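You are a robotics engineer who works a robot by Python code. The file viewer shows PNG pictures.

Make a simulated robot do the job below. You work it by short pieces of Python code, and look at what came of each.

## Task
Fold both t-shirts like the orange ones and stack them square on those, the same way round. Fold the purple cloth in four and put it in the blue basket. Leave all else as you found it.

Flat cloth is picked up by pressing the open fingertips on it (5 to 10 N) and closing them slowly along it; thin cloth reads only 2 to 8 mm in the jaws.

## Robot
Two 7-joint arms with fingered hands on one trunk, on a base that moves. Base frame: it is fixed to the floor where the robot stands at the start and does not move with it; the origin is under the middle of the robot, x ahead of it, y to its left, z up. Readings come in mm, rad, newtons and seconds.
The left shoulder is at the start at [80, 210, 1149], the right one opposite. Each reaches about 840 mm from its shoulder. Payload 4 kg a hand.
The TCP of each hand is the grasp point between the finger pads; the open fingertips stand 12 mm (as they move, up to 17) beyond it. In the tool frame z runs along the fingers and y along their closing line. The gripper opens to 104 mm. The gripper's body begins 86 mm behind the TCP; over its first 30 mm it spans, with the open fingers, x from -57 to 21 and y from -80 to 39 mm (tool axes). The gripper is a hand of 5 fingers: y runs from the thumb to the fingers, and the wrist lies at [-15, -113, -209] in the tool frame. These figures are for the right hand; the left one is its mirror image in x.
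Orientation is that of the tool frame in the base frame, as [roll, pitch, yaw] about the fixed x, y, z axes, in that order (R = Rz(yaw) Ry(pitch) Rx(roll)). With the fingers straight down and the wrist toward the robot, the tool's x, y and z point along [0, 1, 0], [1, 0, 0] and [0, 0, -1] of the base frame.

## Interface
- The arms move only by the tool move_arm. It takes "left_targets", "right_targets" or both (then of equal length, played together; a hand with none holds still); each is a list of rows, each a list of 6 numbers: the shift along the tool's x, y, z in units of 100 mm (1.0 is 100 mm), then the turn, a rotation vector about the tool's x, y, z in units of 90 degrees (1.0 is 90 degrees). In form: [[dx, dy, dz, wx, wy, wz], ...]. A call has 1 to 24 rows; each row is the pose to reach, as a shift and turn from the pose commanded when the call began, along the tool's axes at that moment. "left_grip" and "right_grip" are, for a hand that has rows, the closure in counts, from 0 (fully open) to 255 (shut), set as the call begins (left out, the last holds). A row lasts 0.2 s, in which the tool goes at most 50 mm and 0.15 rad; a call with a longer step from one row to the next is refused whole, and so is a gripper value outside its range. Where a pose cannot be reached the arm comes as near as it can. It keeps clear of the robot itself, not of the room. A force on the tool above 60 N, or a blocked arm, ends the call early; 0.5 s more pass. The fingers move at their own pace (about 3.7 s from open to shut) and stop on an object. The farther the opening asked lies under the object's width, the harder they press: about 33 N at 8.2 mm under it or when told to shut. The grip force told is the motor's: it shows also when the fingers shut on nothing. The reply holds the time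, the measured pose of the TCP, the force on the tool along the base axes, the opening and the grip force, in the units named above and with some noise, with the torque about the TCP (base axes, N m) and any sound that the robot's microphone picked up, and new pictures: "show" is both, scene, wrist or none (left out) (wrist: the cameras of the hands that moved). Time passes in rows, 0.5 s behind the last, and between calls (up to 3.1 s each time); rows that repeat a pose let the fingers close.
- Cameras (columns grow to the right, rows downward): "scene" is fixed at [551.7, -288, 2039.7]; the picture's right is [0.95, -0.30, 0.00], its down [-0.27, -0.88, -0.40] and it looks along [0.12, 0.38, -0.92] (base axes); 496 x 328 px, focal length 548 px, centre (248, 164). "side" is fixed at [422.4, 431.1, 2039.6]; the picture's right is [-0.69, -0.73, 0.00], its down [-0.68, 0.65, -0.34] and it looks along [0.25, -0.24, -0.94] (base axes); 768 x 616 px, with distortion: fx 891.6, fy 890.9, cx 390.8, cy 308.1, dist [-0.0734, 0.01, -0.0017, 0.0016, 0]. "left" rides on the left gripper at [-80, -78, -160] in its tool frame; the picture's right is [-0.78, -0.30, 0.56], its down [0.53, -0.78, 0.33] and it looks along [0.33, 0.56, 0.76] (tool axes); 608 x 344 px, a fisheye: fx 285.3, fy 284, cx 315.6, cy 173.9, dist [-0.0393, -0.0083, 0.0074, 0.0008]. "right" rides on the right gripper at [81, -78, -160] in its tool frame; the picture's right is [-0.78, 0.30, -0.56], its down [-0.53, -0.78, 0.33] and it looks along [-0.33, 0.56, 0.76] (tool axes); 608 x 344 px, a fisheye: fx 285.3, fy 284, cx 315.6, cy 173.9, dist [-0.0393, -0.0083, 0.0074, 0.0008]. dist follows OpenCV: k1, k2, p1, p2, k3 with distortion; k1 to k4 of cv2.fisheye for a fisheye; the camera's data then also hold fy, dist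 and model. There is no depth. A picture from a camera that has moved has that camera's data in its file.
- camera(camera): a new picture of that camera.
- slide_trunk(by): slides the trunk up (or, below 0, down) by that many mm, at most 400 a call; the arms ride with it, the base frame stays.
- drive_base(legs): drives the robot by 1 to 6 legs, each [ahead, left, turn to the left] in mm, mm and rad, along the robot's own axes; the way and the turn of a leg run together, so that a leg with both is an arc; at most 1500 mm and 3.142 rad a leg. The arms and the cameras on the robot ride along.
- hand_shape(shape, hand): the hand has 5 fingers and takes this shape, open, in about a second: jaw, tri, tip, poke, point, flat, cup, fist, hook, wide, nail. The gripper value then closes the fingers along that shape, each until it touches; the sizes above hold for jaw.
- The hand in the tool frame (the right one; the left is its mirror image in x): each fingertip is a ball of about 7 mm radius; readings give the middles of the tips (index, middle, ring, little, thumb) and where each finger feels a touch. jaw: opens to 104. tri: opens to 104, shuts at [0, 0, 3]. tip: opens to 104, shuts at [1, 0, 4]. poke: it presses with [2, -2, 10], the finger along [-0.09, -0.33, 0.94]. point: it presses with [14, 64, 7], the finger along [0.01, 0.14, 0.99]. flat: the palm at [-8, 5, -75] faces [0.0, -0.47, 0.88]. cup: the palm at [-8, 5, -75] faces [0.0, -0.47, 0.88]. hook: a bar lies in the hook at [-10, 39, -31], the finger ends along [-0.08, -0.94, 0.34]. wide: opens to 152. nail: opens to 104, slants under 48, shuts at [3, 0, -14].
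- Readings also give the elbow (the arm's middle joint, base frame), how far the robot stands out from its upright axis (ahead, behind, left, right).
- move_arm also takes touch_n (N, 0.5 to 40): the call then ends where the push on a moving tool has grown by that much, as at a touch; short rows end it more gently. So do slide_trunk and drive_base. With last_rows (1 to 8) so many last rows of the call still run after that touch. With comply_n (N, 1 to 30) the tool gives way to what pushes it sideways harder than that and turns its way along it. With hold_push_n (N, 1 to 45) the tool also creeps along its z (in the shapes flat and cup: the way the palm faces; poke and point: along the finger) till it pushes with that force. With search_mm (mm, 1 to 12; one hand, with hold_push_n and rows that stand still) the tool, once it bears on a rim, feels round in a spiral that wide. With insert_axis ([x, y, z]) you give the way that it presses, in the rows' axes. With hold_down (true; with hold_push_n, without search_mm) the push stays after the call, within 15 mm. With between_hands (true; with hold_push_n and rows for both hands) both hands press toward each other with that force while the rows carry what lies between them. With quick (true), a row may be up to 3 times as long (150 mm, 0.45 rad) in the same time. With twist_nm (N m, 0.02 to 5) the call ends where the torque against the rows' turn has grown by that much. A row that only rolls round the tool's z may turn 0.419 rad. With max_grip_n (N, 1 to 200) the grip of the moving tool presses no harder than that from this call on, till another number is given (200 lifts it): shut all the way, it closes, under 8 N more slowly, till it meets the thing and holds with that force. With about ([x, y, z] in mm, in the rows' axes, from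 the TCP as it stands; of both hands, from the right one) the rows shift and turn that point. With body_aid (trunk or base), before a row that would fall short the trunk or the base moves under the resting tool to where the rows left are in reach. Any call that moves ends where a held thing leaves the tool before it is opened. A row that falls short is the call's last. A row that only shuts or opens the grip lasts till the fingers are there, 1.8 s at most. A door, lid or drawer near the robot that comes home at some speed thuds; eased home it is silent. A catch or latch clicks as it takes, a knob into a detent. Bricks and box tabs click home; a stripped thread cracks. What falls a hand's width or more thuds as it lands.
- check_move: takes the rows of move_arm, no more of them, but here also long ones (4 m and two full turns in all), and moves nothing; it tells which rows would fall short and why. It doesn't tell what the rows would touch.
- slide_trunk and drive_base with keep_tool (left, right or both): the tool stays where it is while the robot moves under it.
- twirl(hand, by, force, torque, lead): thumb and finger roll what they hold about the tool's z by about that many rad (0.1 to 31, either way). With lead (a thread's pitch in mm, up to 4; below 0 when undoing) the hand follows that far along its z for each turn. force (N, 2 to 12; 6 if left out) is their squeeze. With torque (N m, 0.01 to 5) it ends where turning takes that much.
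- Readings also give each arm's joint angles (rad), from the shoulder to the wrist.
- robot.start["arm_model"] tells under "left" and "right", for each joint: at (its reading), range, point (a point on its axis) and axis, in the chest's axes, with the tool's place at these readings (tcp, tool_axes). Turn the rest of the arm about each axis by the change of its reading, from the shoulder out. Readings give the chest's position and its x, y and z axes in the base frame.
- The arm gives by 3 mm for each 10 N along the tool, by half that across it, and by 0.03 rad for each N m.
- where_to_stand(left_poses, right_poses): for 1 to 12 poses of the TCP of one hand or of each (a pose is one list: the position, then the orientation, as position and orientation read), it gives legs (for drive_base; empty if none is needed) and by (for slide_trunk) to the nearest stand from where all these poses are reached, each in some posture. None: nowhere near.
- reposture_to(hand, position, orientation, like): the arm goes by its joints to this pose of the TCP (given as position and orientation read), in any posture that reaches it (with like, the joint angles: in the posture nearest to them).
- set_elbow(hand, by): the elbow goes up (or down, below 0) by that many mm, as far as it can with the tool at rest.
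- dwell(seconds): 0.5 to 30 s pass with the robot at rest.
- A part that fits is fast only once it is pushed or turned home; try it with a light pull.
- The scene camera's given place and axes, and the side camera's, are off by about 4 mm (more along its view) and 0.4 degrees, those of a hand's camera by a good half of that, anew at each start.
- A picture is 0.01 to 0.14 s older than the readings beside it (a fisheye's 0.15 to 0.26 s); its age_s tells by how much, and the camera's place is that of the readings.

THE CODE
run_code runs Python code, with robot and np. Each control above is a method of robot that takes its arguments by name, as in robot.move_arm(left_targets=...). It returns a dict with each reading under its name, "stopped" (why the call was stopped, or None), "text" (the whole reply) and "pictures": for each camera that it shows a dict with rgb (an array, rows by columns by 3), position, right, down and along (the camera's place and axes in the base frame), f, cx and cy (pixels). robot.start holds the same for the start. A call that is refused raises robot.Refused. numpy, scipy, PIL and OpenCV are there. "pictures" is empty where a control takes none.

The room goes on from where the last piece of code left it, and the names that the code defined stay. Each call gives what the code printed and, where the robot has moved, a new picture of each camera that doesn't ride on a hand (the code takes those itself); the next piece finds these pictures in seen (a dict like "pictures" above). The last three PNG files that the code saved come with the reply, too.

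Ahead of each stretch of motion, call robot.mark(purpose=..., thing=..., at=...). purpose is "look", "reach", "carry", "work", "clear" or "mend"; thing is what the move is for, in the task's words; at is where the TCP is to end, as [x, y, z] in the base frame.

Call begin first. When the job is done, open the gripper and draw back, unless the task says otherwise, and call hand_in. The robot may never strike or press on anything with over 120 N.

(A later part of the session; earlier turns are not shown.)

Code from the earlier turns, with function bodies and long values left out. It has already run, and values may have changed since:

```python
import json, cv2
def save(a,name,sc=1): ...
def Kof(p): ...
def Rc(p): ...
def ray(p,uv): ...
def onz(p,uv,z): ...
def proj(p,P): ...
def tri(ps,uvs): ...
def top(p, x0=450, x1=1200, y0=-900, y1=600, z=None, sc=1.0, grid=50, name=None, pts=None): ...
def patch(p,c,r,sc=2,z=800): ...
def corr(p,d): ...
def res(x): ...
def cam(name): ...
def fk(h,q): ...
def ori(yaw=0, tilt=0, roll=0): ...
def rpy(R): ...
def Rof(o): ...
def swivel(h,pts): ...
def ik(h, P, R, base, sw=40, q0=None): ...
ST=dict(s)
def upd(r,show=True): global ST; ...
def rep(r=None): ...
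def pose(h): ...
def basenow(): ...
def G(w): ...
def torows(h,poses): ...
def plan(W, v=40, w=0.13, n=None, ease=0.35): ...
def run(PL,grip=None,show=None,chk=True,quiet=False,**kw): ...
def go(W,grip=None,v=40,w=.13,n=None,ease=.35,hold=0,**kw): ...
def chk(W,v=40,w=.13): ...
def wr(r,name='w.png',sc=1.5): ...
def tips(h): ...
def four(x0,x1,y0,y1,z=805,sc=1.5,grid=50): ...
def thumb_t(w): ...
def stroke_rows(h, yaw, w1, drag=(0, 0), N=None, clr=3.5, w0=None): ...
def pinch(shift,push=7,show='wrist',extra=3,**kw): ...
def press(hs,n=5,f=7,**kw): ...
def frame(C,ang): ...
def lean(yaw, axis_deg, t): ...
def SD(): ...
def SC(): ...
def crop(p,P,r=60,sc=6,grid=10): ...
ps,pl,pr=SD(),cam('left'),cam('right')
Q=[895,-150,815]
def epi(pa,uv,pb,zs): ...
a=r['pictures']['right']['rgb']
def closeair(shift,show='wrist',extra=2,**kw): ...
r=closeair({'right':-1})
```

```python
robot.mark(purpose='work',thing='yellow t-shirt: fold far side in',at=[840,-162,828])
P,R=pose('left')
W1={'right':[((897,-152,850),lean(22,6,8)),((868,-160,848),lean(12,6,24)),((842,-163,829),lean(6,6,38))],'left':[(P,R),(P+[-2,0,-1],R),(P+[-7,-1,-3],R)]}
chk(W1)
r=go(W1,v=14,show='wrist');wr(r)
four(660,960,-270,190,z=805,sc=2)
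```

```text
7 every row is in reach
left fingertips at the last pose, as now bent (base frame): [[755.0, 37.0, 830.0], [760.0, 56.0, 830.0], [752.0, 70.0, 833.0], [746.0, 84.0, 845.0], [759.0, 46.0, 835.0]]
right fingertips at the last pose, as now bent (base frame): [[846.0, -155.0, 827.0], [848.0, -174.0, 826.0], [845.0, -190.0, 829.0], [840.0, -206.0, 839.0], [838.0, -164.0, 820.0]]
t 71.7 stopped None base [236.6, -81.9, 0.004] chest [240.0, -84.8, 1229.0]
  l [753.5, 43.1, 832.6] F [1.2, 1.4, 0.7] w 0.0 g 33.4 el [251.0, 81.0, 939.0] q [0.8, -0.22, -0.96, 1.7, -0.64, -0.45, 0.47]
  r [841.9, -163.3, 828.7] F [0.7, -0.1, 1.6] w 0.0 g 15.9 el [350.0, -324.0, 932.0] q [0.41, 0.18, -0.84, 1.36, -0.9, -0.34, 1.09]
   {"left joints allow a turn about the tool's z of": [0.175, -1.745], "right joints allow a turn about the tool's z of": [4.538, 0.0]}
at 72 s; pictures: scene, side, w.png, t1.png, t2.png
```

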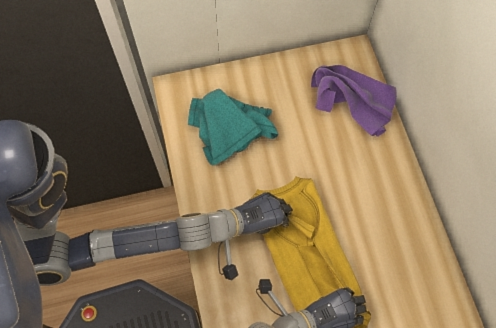

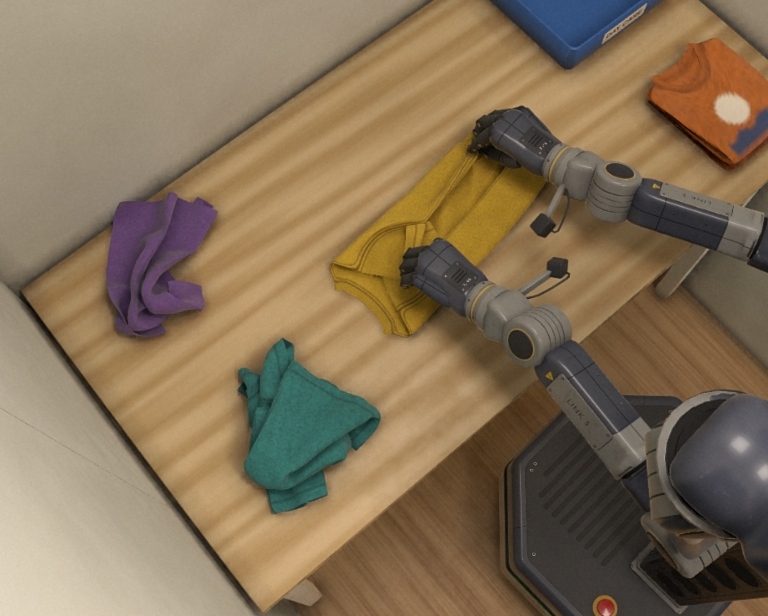

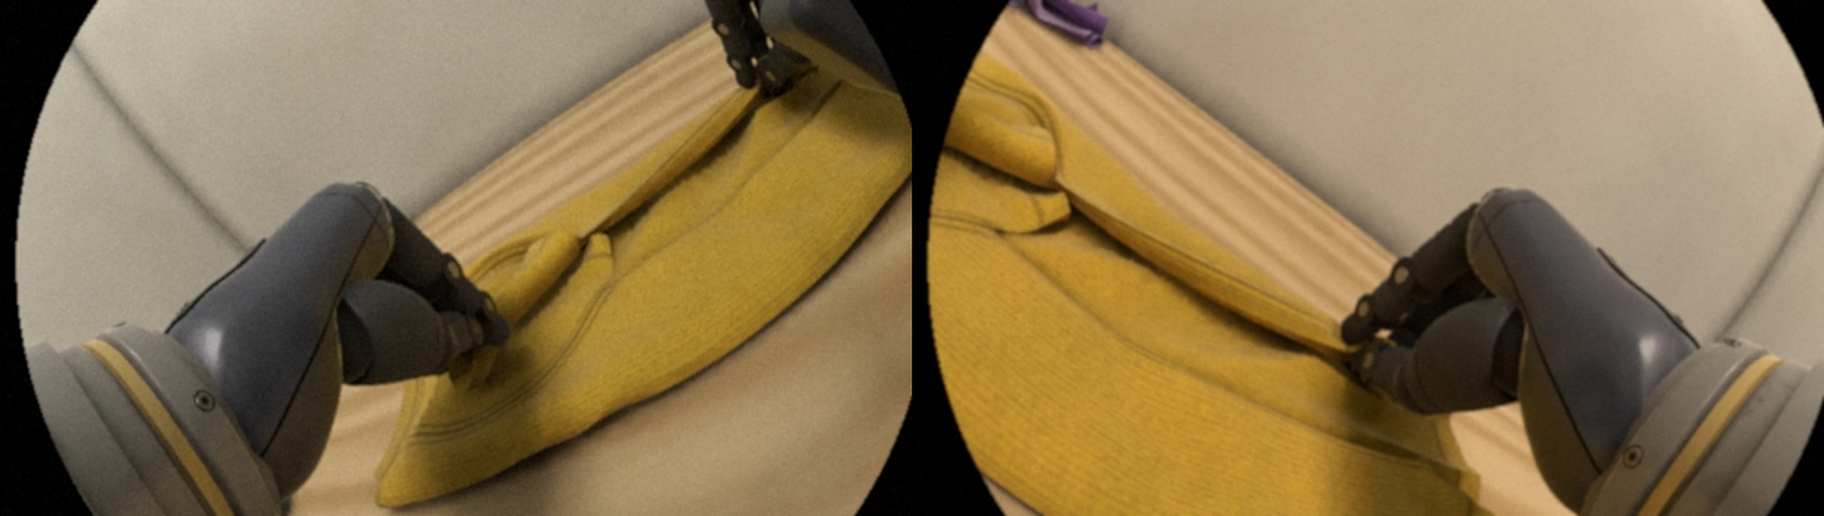

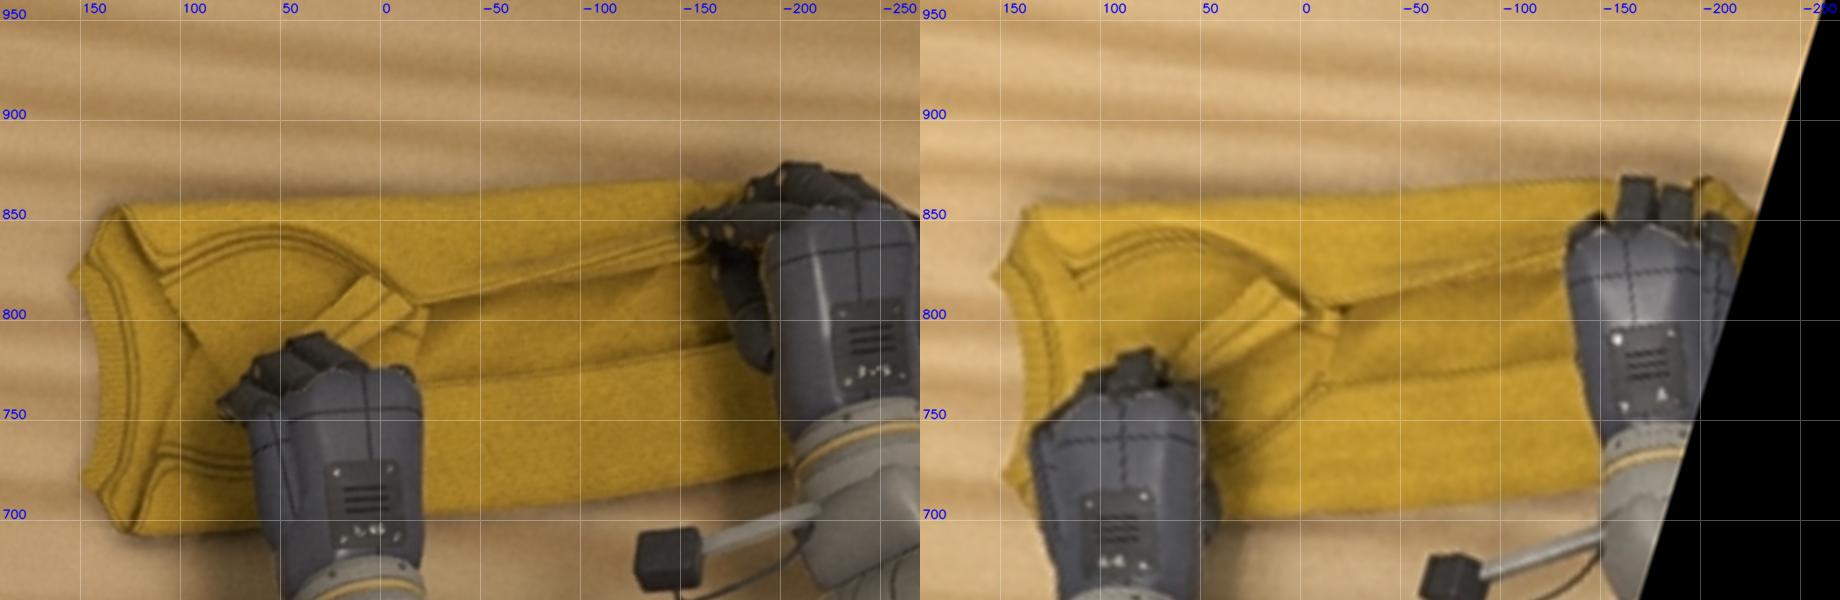

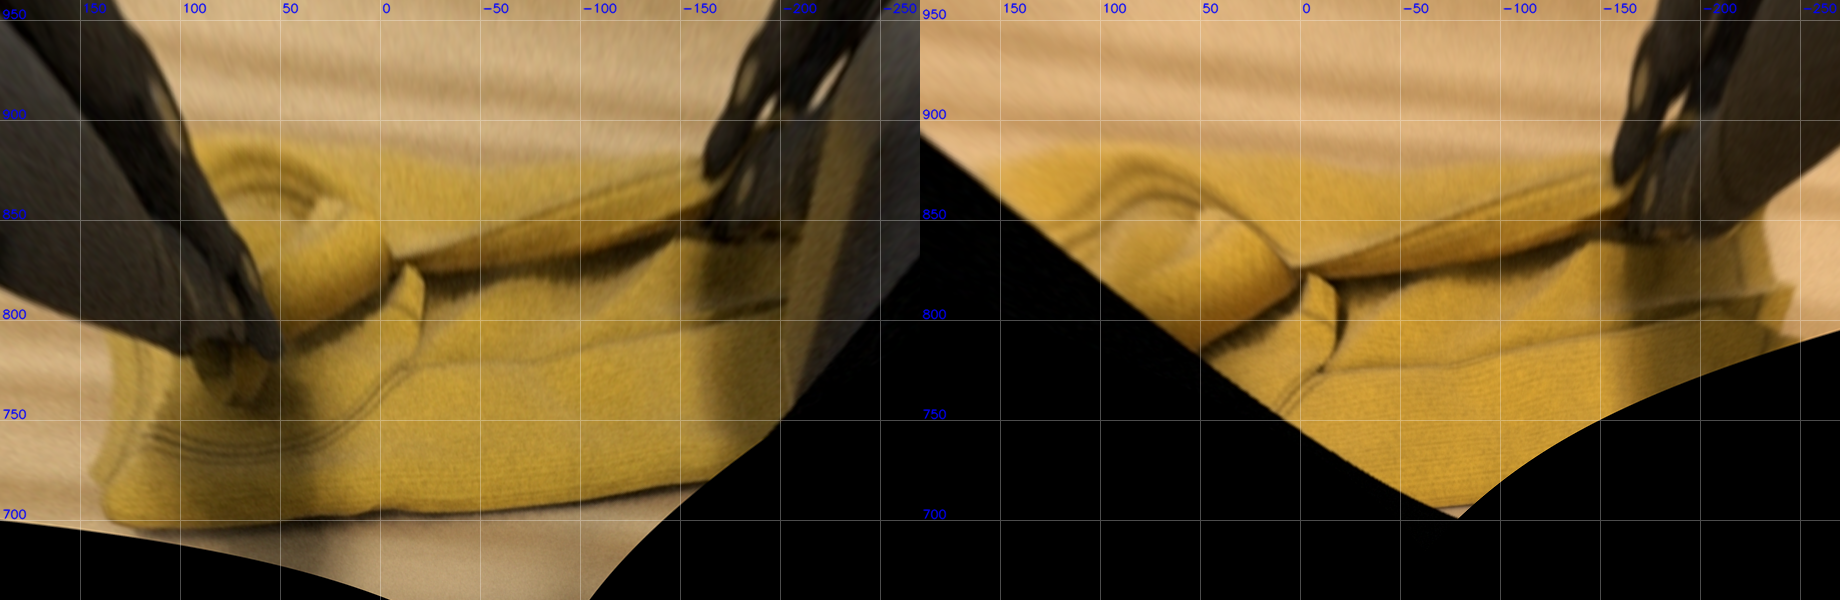

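```python
robot.mark(purpose='clear',thing='yellow t-shirt',at=[760,40,900])
Pl,Rl=pose('left');Pr,Rr=pose('right')
r=go({'left':[(Pl+[2,0,5],Rl)],'right':[(Pr+[6,1,6],Rr)]},grip={'left':24,'right':24},n=4,quiet=True)
r=go({'left':[(Pl+[-18,-2,10],Rl),(Pl+[-25,10,75],ori(-15,5))],'right':[(Pr+[-14,-1,11],Rr),(Pr+[-25,-70,75],ori(25,5))]},v=20,show='wrist');wr(r)
four(660,960,-270,190,z=805,sc=2)
```

```text
t 75.0 stopped None base [236.6, -81.9, 0.004] chest [240.2, -84.9, 1229.5]
  l [727.1, 53.0, 908.1] F [-0.8, 1.3, -1.0] w 25.2 g 0.1 el [364.0, 175.0, 937.0] q [0.6, 0.27, -0.79, 1.92, 0.2, -1.37, 0.02]
  r [816.5, -233.6, 904.3] F [0.2, -0.7, 0.1] w 25.6 g 0.0 el [452.0, -435.0, 1000.0] q [0.73, 0.73, -1.07, 1.54, 0.65, -1.13, 0.01]
   {"left joints allow a turn about the tool's z of": [3.491, -1.396], "right joints allow a turn about the tool's z of": [3.142, -2.269]}
at 75 s; pictures: scene, side, w.png, t1.png, t2.png
```

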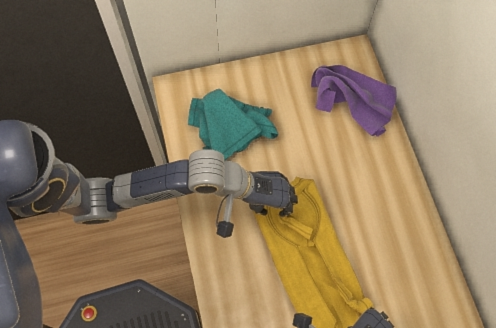

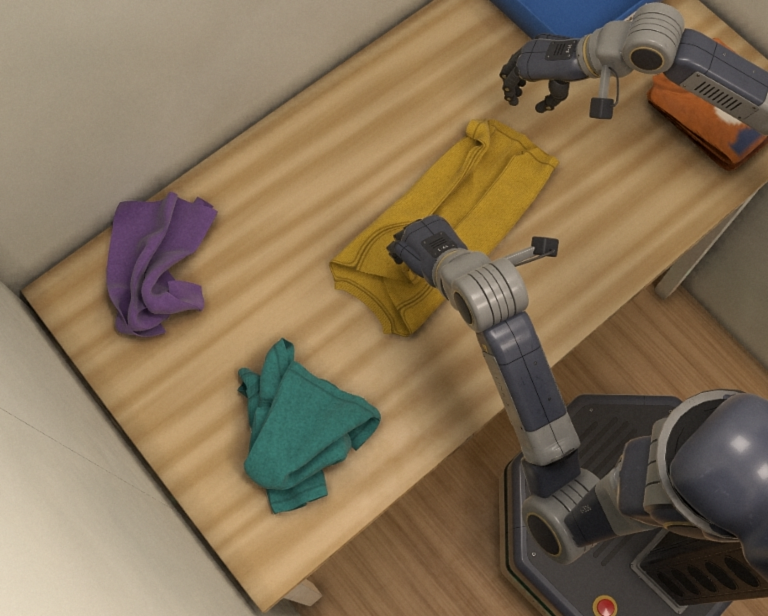

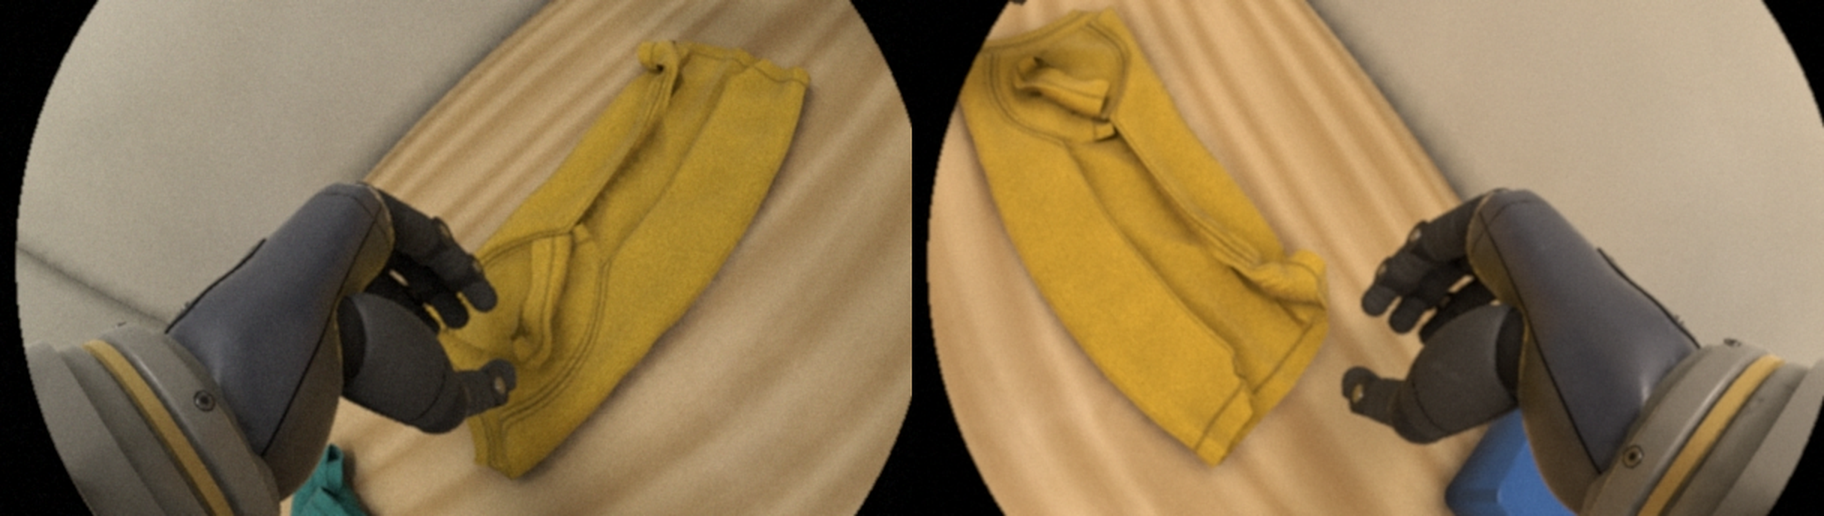

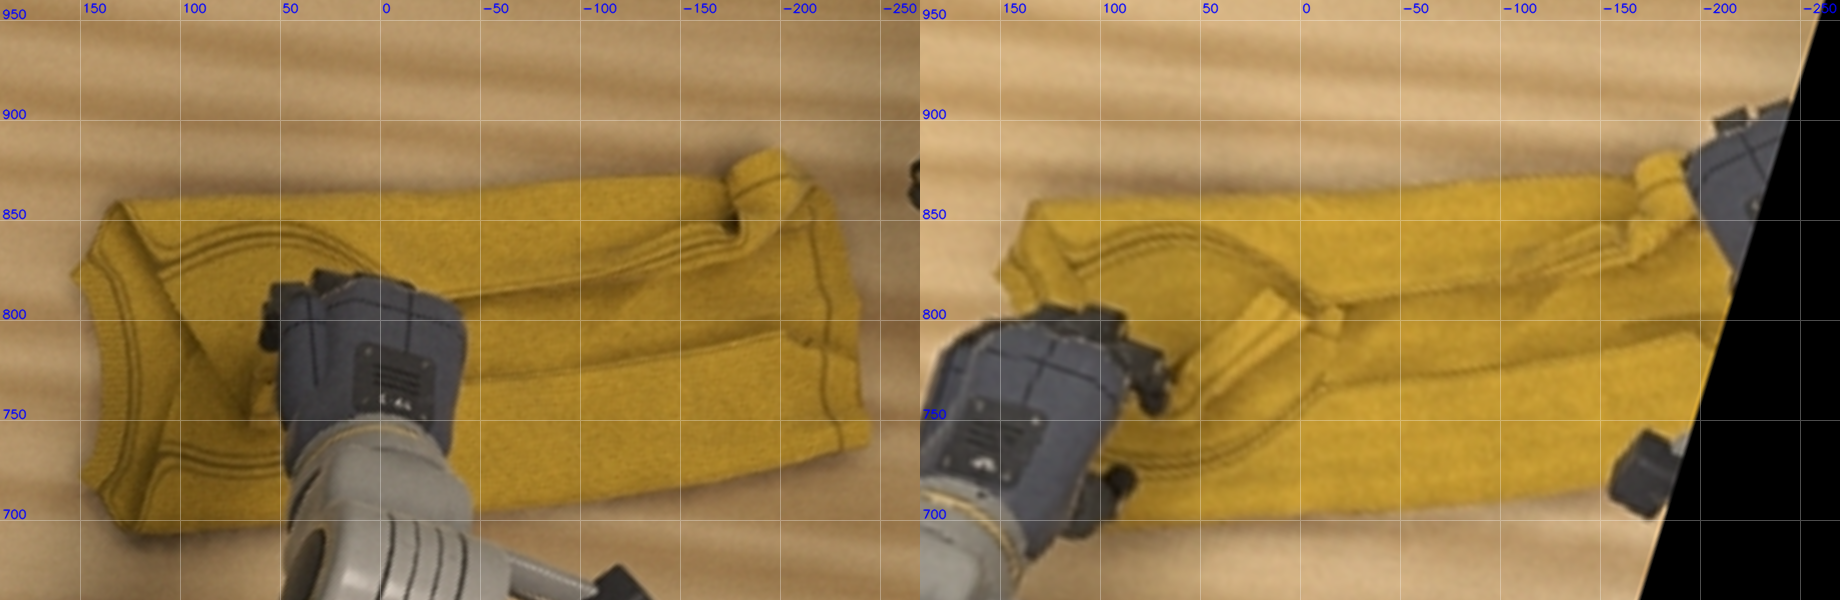

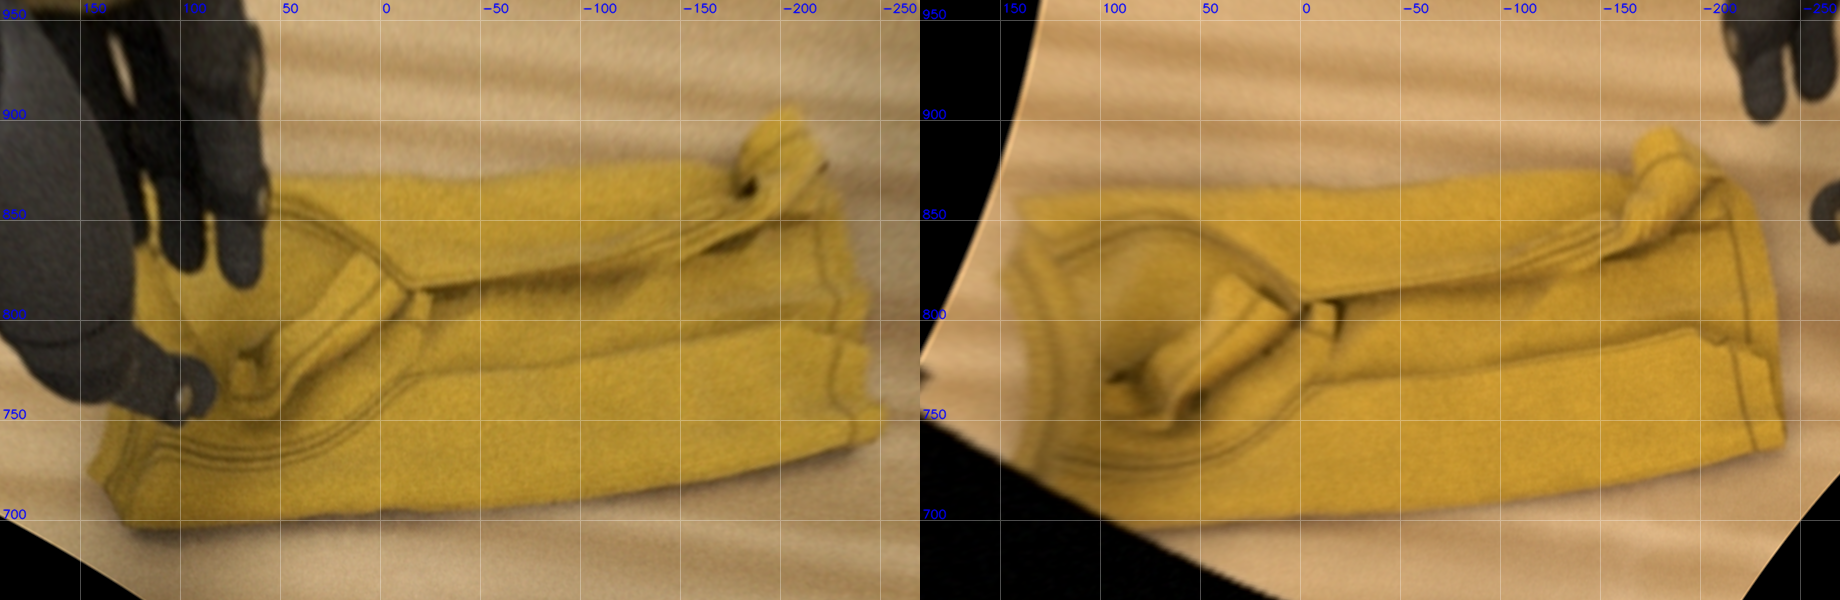

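```python
def atf(h,Pm,R,w):
    # TCP so that the middle fingertip's centre is at Pm
    return (np.array(Pm,float)-R@np.array([11 if h=='left' else -11,w/2+7,4]),R)
robot.mark(purpose='mend',thing='yellow t-shirt: brush curled sleeve end and hem corner flat',at=[730,5,826])
Rl=ori(15,-12);Rr=ori(56,-12)
Wa={'left':[atf('left',(815,62,870),Rl,55),atf('left',(817,57,824),Rl,55)],'right':[atf('right',(872,-158,870),Rr,55),atf('right',(876,-150,823),Rr,55)]}
Wb={'left':[atf('left',(785,35,821),Rl,55),atf('left',(742,6,818),Rl,55),atf('left',(728,-4,870),Rl,55)],'right':[atf('right',(855,-183,820),Rr,55),atf('right',(828,-226,816),Rr,55),atf('right',(820,-245,870),Rr,55)]}
chk({h:Wa[h]+Wb[h] for h in Wa})
r=go(Wa,grip={'left':55,'right':55},v=22,show='wrist');wr(r,'w0.png')
r=go(Wb,v=16,show='wrist');wr(r)
```

```text
10 every row is in reach
left fingertips at the last pose, as now bent (base frame): [[718.0, -24.0, 873.0], [714.0, -8.0, 874.0], [710.0, 8.0, 877.0], [711.0, 23.0, 888.0], [680.0, -28.0, 882.0]]
right fingertips at the last pose, as now bent (base frame): [[799.0, -247.0, 874.0], [813.0, -257.0, 873.0], [827.0, -266.0, 876.0], [841.0, -270.0, 888.0], [782.0, -282.0, 882.0]]
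t 77.1 stopped None base [236.6, -81.9, 0.004] chest [241.7, -84.7, 1230.1]
  l [788.6, 37.7, 834.4] F [-1.3, 2.0, 2.0] w 54.7 g 0.0 el [466.0, 175.0, 974.0] q [0.23, 0.6, -0.72, 1.36, 0.1, -1.49, 0.72]
  r [849.7, -171.1, 833.2] F [-2.6, -1.4, -1.5] w 53.3 g 0.0 el [554.0, -374.0, 1062.0] q [0.26, 1.01, -1.03, 0.83, 1.06, -1.16, -0.61]
   {"left joints allow a turn about the tool's z of": [2.094, -1.571], "right joints allow a turn about the tool's z of": [2.094, -0.524]}
t 80.5 stopped None base [236.6, -81.9, 0.004] chest [241.0, -85.2, 1229.9]
  l [699.2, -24.1, 881.8] F [-1.3, 0.9, 0.5] w 55.1 g 0.1 el [443.0, 155.0, 958.0] q [0.12, 0.49, -0.76, 1.7, -0.0, -1.78, 0.89]
  r [792.1, -265.0, 881.0] F [-2.3, 0.5, 0.7] w 53.6 g 0.1 el [498.0, -451.0, 1047.0] q [0.65, 0.94, -1.09, 1.25, 1.06, -1.38, -0.6]
   {"left joints allow a turn about the tool's z of": [3.84, -0.524], "right joints allow a turn about the tool's z of": [2.269, -1.222]}
at 81 s; pictures: scene, side, w0.png, w.png
```

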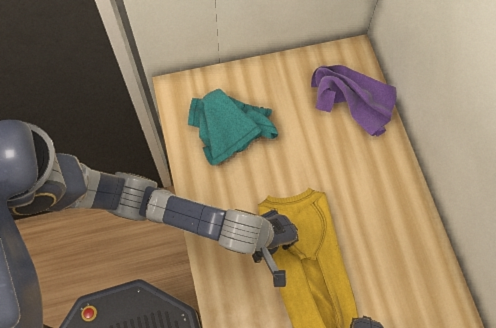

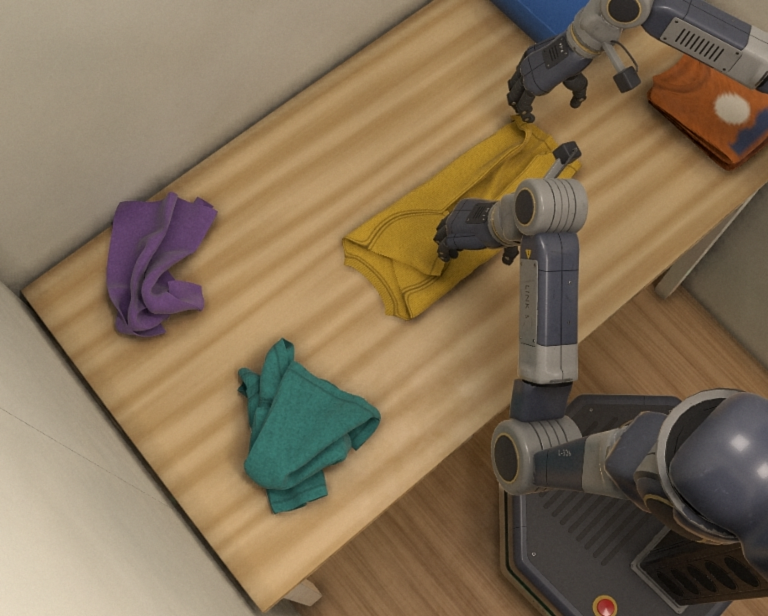

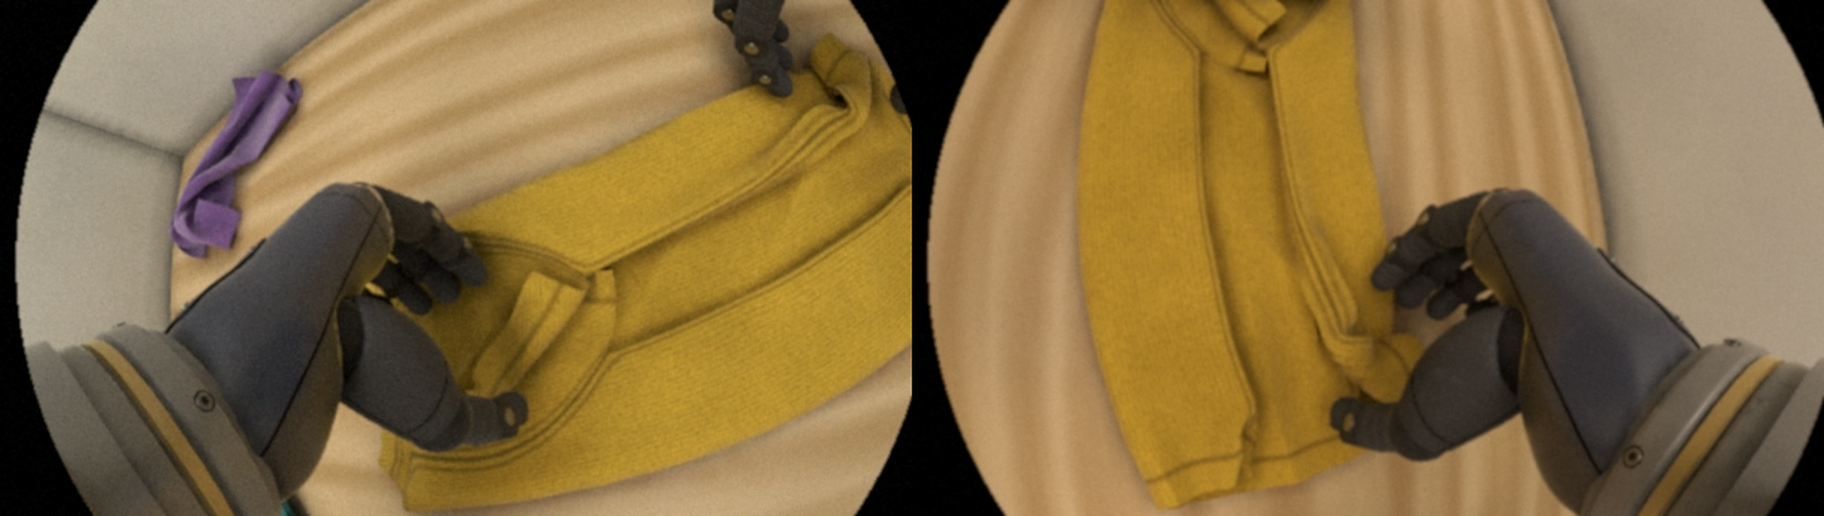

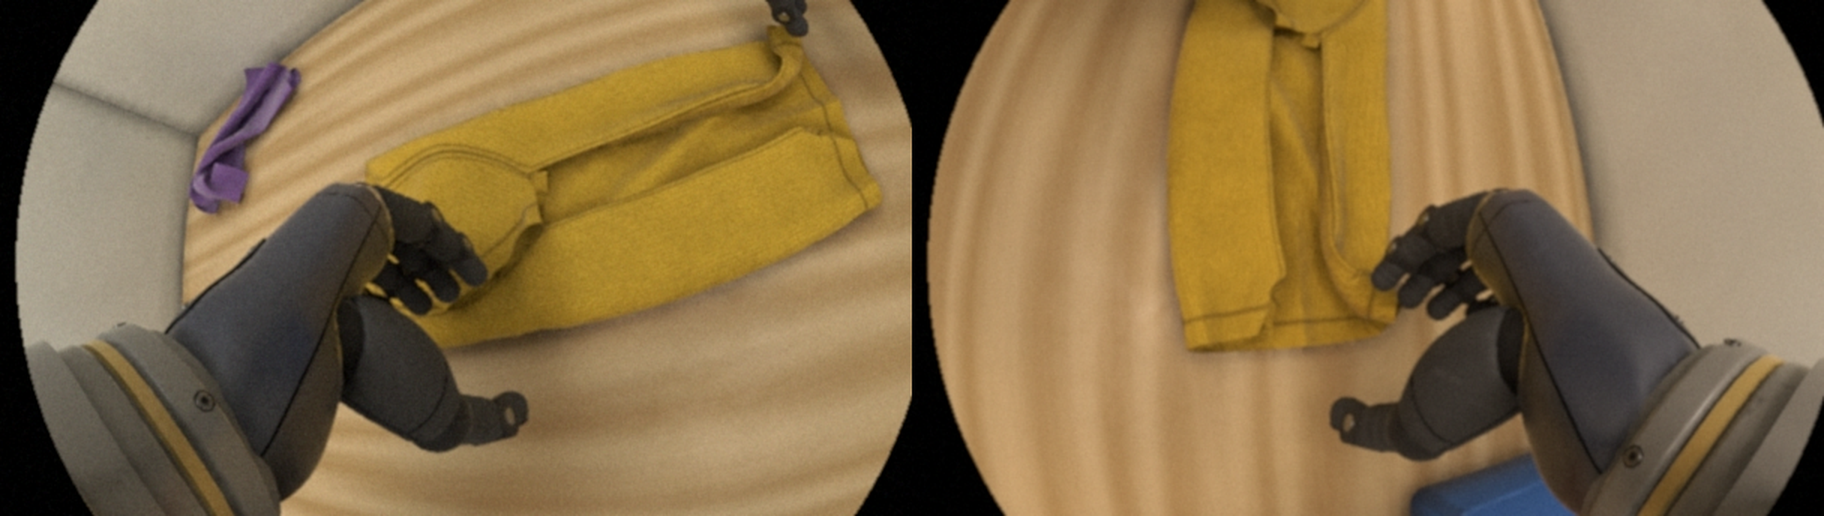

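```python
four(660,920,-310,150,z=805,sc=2)
ps,pl,pr=SD(),cam('left'),cam('right')
Q=[820,-225,815]
save(np.hstack([crop(ps,Q,50,6),crop(pl,Q,50,6),crop(pr,Q,75,4)]),'t3.png')
```

```text
at 81 s; pictures: t1.png, t2.png, t3.png
```

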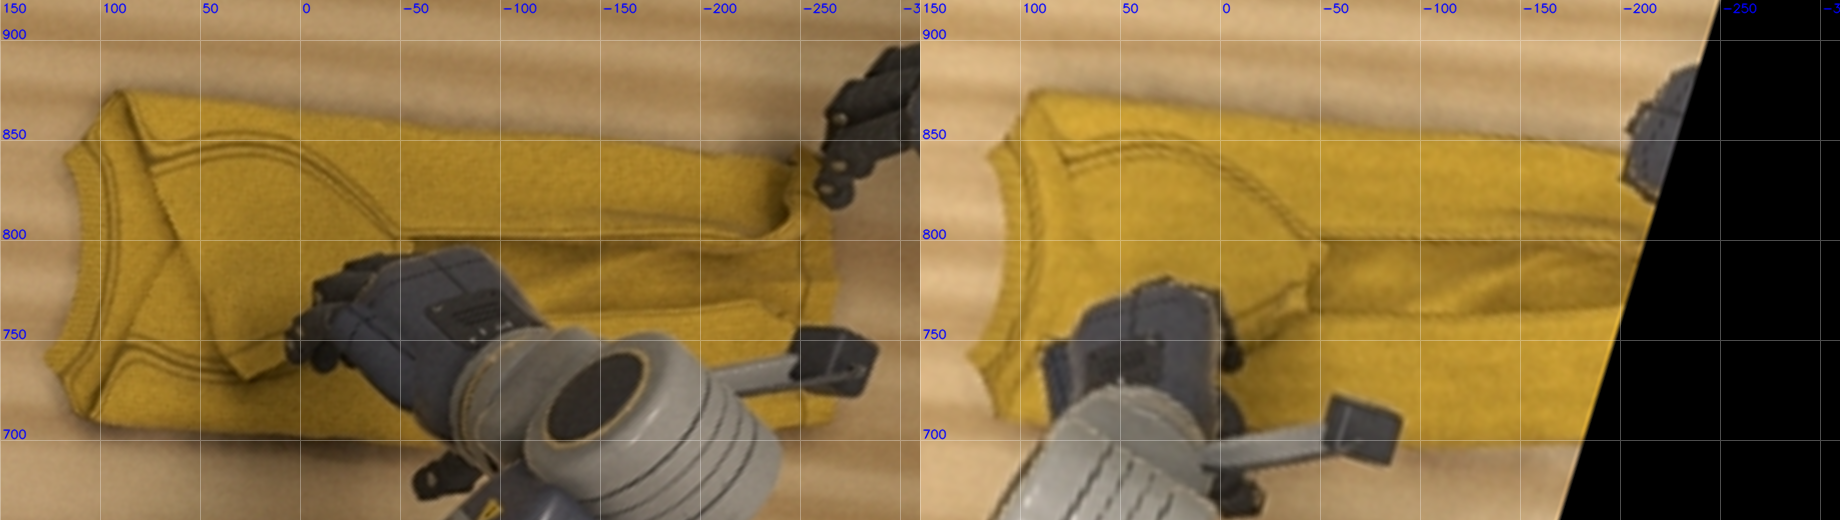

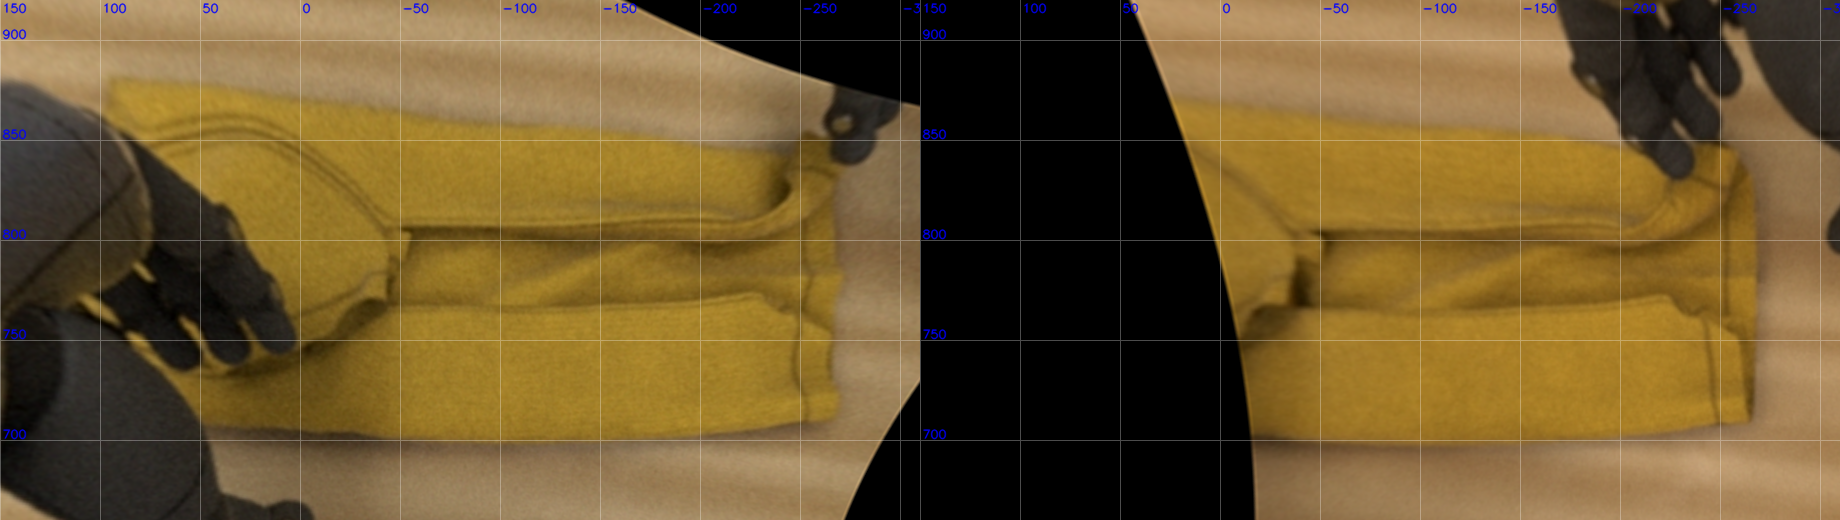

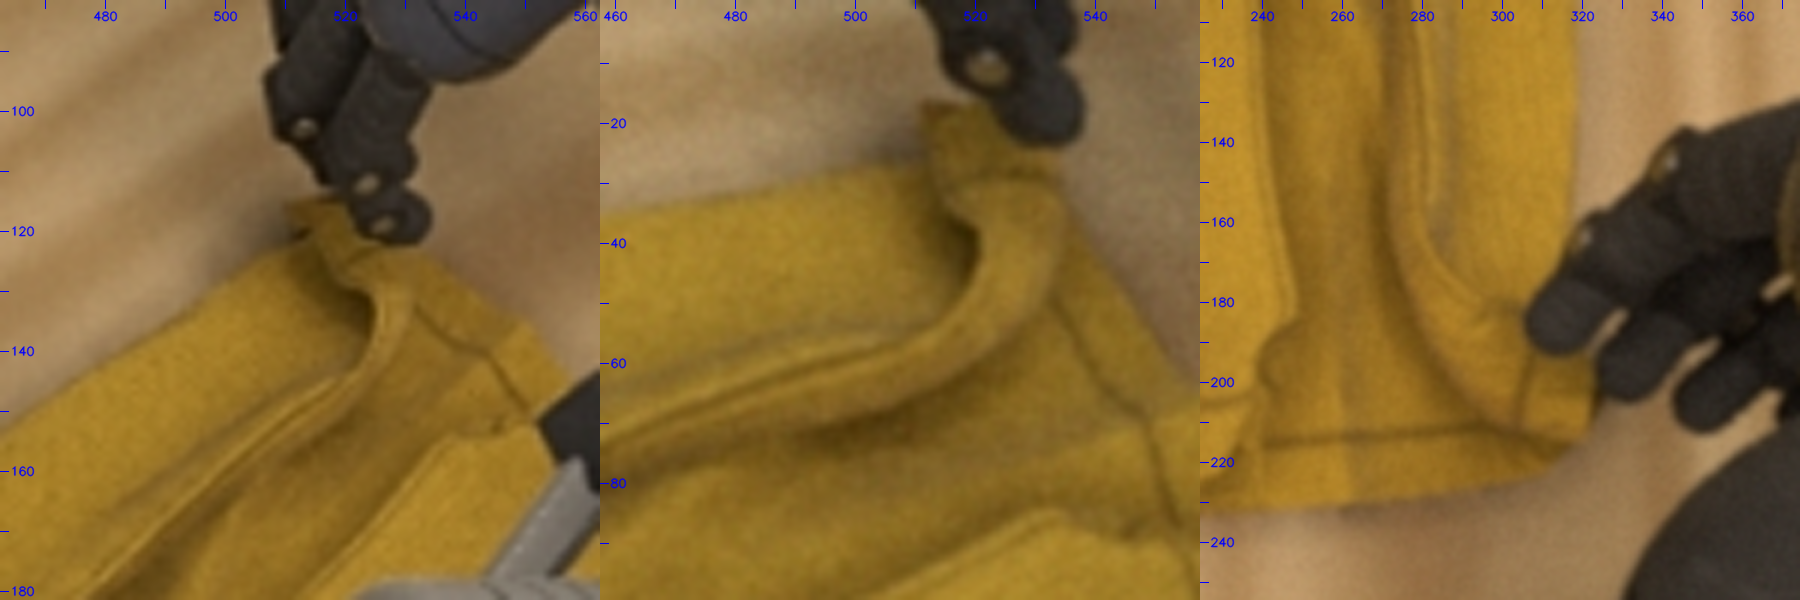

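```python
robot.mark(purpose='reach',thing='yellow t-shirt hem corners',at=[822,-238,818])
upd(robot.drive_base(legs=[[50,-5,0]],keep_tool='right'))
Wa={'left':[((830,-90,900),ori(-35)),((850,-215,880),ori(-85)),((850,-226,845),ori(-90))],'right':[((735,-255,885),ori(80)),((722,-238,865),ori(88)),((722,-236,840),ori(88))]}
chk(Wa)
```

```text
t 82.3 stopped None base [288.5, -89.6, 0.003] chest [289.3, -89.7, 1229.4]
  l [747.6, -29.5, 882.3] F [-0.3, 1.8, 1.3] w 55.1 g 0.0 el [493.0, 150.0, 958.0] q [0.12, 0.49, -0.76, 1.7, -0.0, -1.78, 0.89]
  r [790.6, -265.8, 882.3] F [-1.5, 0.1, 1.3] w 53.6 g 0.0 el [511.0, -467.0, 1026.0] q [0.78, 0.85, -1.16, 1.49, 1.0, -1.44, -0.51]
16 every row is in reach
left fingertips at the last pose, as now bent (base frame): [[845.0, -260.0, 841.0], [862.0, -261.0, 841.0], [878.0, -261.0, 845.0], [894.0, -263.0, 857.0], [851.0, -190.0, 842.0]]
right fingertips at the last pose, as now bent (base frame): [[718.0, -202.0, 837.0], [735.0, -203.0, 836.0], [752.0, -202.0, 839.0], [766.0, -201.0, 852.0], [721.0, -271.0, 837.0]]
at 82 s; pictures: scene, side
```

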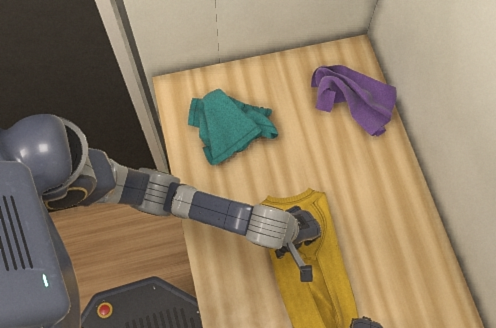

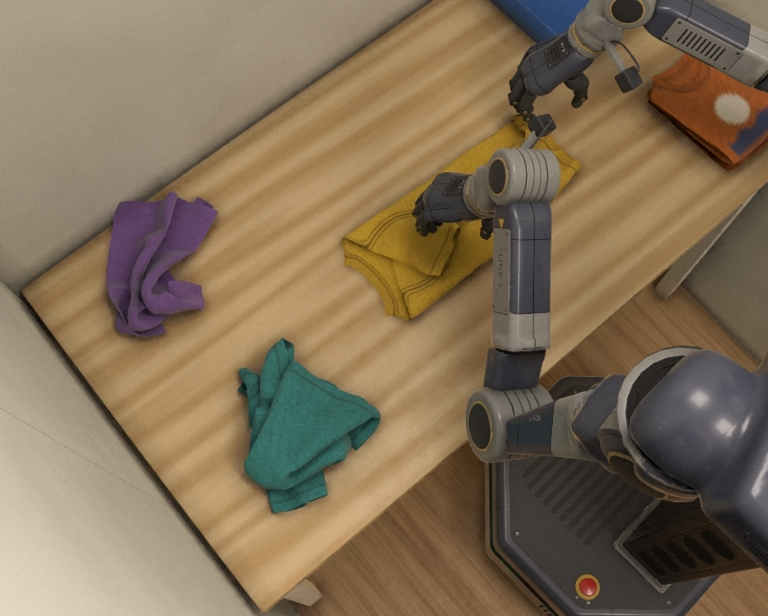

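```python
def spheres(h,w=40):
    S=[]
    for x in(6,-11,-28,-43):
        z0=4 if x>-40 else -12
        for f in(0,.33,.66,1): S.append((x,(w/2+7)*(1-f)+f*25+np.sin(f*np.pi)*(12+w*.08),z0*(1-f)-75*f,10))
    for f in(0,.33,.66,1): S.append((0,-(w/2+8)*(1-f)-f*40-np.sin(f*np.pi)*10,3*(1-f)-85*f,9+10*f))
    for x in(0,-18,-36):
        for y,z in((15,-85),(-10,-100),(-35,-115)): S.append((x,y,z,23))
    S+=[(-15,-60,-140,42),(-15,-85,-172,42),(-15,-113,-209,58),(81,-78,-160,24),(55,-82,-165,12),(35,-85,-168,12)]
    S=np.array(S,float)
    if h=='left': S[:,0]*=-1
    return S
def wsph(h,P,R,w=40):
    S=spheres(h,w);return np.array(P)+S[:,:3]@R.T,S[:,3]
def walls(C,r):
    back=(1128+0.063*C[:,1]-C[:,0]-r).min();left=(547-0.058*(C[:,0]-550)-C[:,1]-r).min();right=(C[:,1]-(-652-0.058*(C[:,0]-630))-r).min()
    return back,left,right
def clear(W,w=40,v=40):
    PL=plan(W,v);N=len(next(iter(PL.values())));out=[];wl=[]
    for i in range(N):
        A={h:wsph(h,*(PL[h][i] if h in PL else pose(h)),w) for h in('left','right')}
        d=np.linalg.norm(A['left'][0][:,None]-A['right'][0][None],axis=2)-A['left'][1][:,None]-A['right'][1][None]
        out.append(int(d.min()));wl.append(np.min([walls(*A[h]) for h in A],axis=0))
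    print('hand-hand',out,'walls b/l/r',np.min(wl,axis=0).round(0))
Wa={'left':[((820,-60,900),ori(-35)),((850,-190,885),ori(-82)),((846,-228,848),ori(-90)),((819,-235,824),ori(-91))],'right':[((730,-265,885),ori(80)),((718,-242,865),ori(88)),((721,-236,840),ori(88)),((722,-236,824),ori(88))]}
clear(Wa);chk(Wa)
```

```text
hand-hand [101, 114, 126, 128, 131, 135, 140, 139, 125, 107, 89, 76, 65, 56, 48, 39, 16] walls b/l/r [205. 460. 221.]
17 every row is in reach
left fingertips at the last pose, as now bent (base frame): [[813.0, -268.0, 820.0], [830.0, -270.0, 820.0], [846.0, -270.0, 824.0], [862.0, -272.0, 836.0], [820.0, -198.0, 821.0]]
right fingertips at the last pose, as now bent (base frame): [[718.0, -202.0, 821.0], [735.0, -203.0, 820.0], [752.0, -202.0, 823.0], [766.0, -201.0, 836.0], [721.0, -271.0, 821.0]]
at 82 s; pictures: scene, side
```

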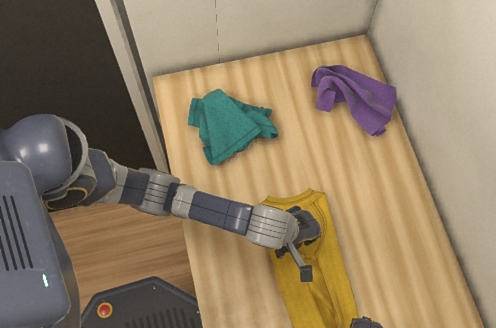

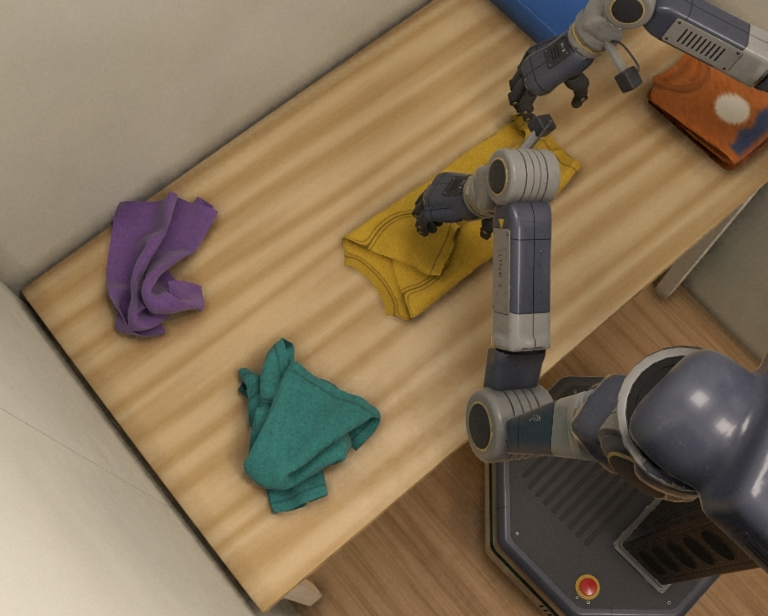

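```python
Wa={'left':[((820,-60,900),ori(-35)),((850,-190,885),ori(-82)),((848,-226,846),ori(-90)),((820,-232,822),ori(-91))],'right':[((730,-265,885),ori(80)),((718,-240,865),ori(88)),((721,-233,840),ori(88)),((721,-232,822),ori(88))]}
r=go(Wa,grip={'left':40,'right':40},v=35)
r=press(['left','right'],n=6,f=8,show='wrist');wr(r)
four(660,920,-310,150,z=805,sc=2)
```

```text
t 86.6 stopped None base [288.5, -89.6, 0.003] chest [290.5, -90.4, 1228.8]
  l [820.8, -231.7, 821.3] F [-1.7, 1.2, 0.4] w 41.4 g 0.0 el [602.0, 71.0, 1047.9] q [-0.27, 0.98, -0.71, 0.6, 1.14, -1.12, -1.11]
  r [721.5, -232.5, 821.8] F [-0.3, -0.9, 1.0] w 37.8 g 0.1 el [453.0, -452.0, 985.0] q [0.96, 0.64, -1.27, 1.48, 1.22, -1.44, -1.22]
   {"left joints allow a turn about the tool's z of": [0.349, -1.745], "right joints allow a turn about the tool's z of": [3.142, -1.396]}
t 88.4 stopped None base [288.5, -89.6, 0.003] chest [289.2, -90.1, 1228.9]
  l [820.4, -231.8, 814.1] F [-2.4, 1.1, 7.9] w 40.7 g 0.1 el [601.0, 68.0, 1048.0] q [-0.28, 0.98, -0.7, 0.57, 1.15, -1.1, -1.13]
  r [721.4, -232.4, 814.7] F [0.0, 0.0, 6.6] w 42.5 g 7.4 el [452.0, -450.0, 983.0] q [0.95, 0.63, -1.28, 1.46, 1.21, -1.43, -1.24]
   {"left joints allow a turn about the tool's z of": [0.175, -1.745], "right joints allow a turn about the tool's z of": [0.873, -1.396]}
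at 89 s; pictures: scene, side, w.png, t1.png, t2.png
```

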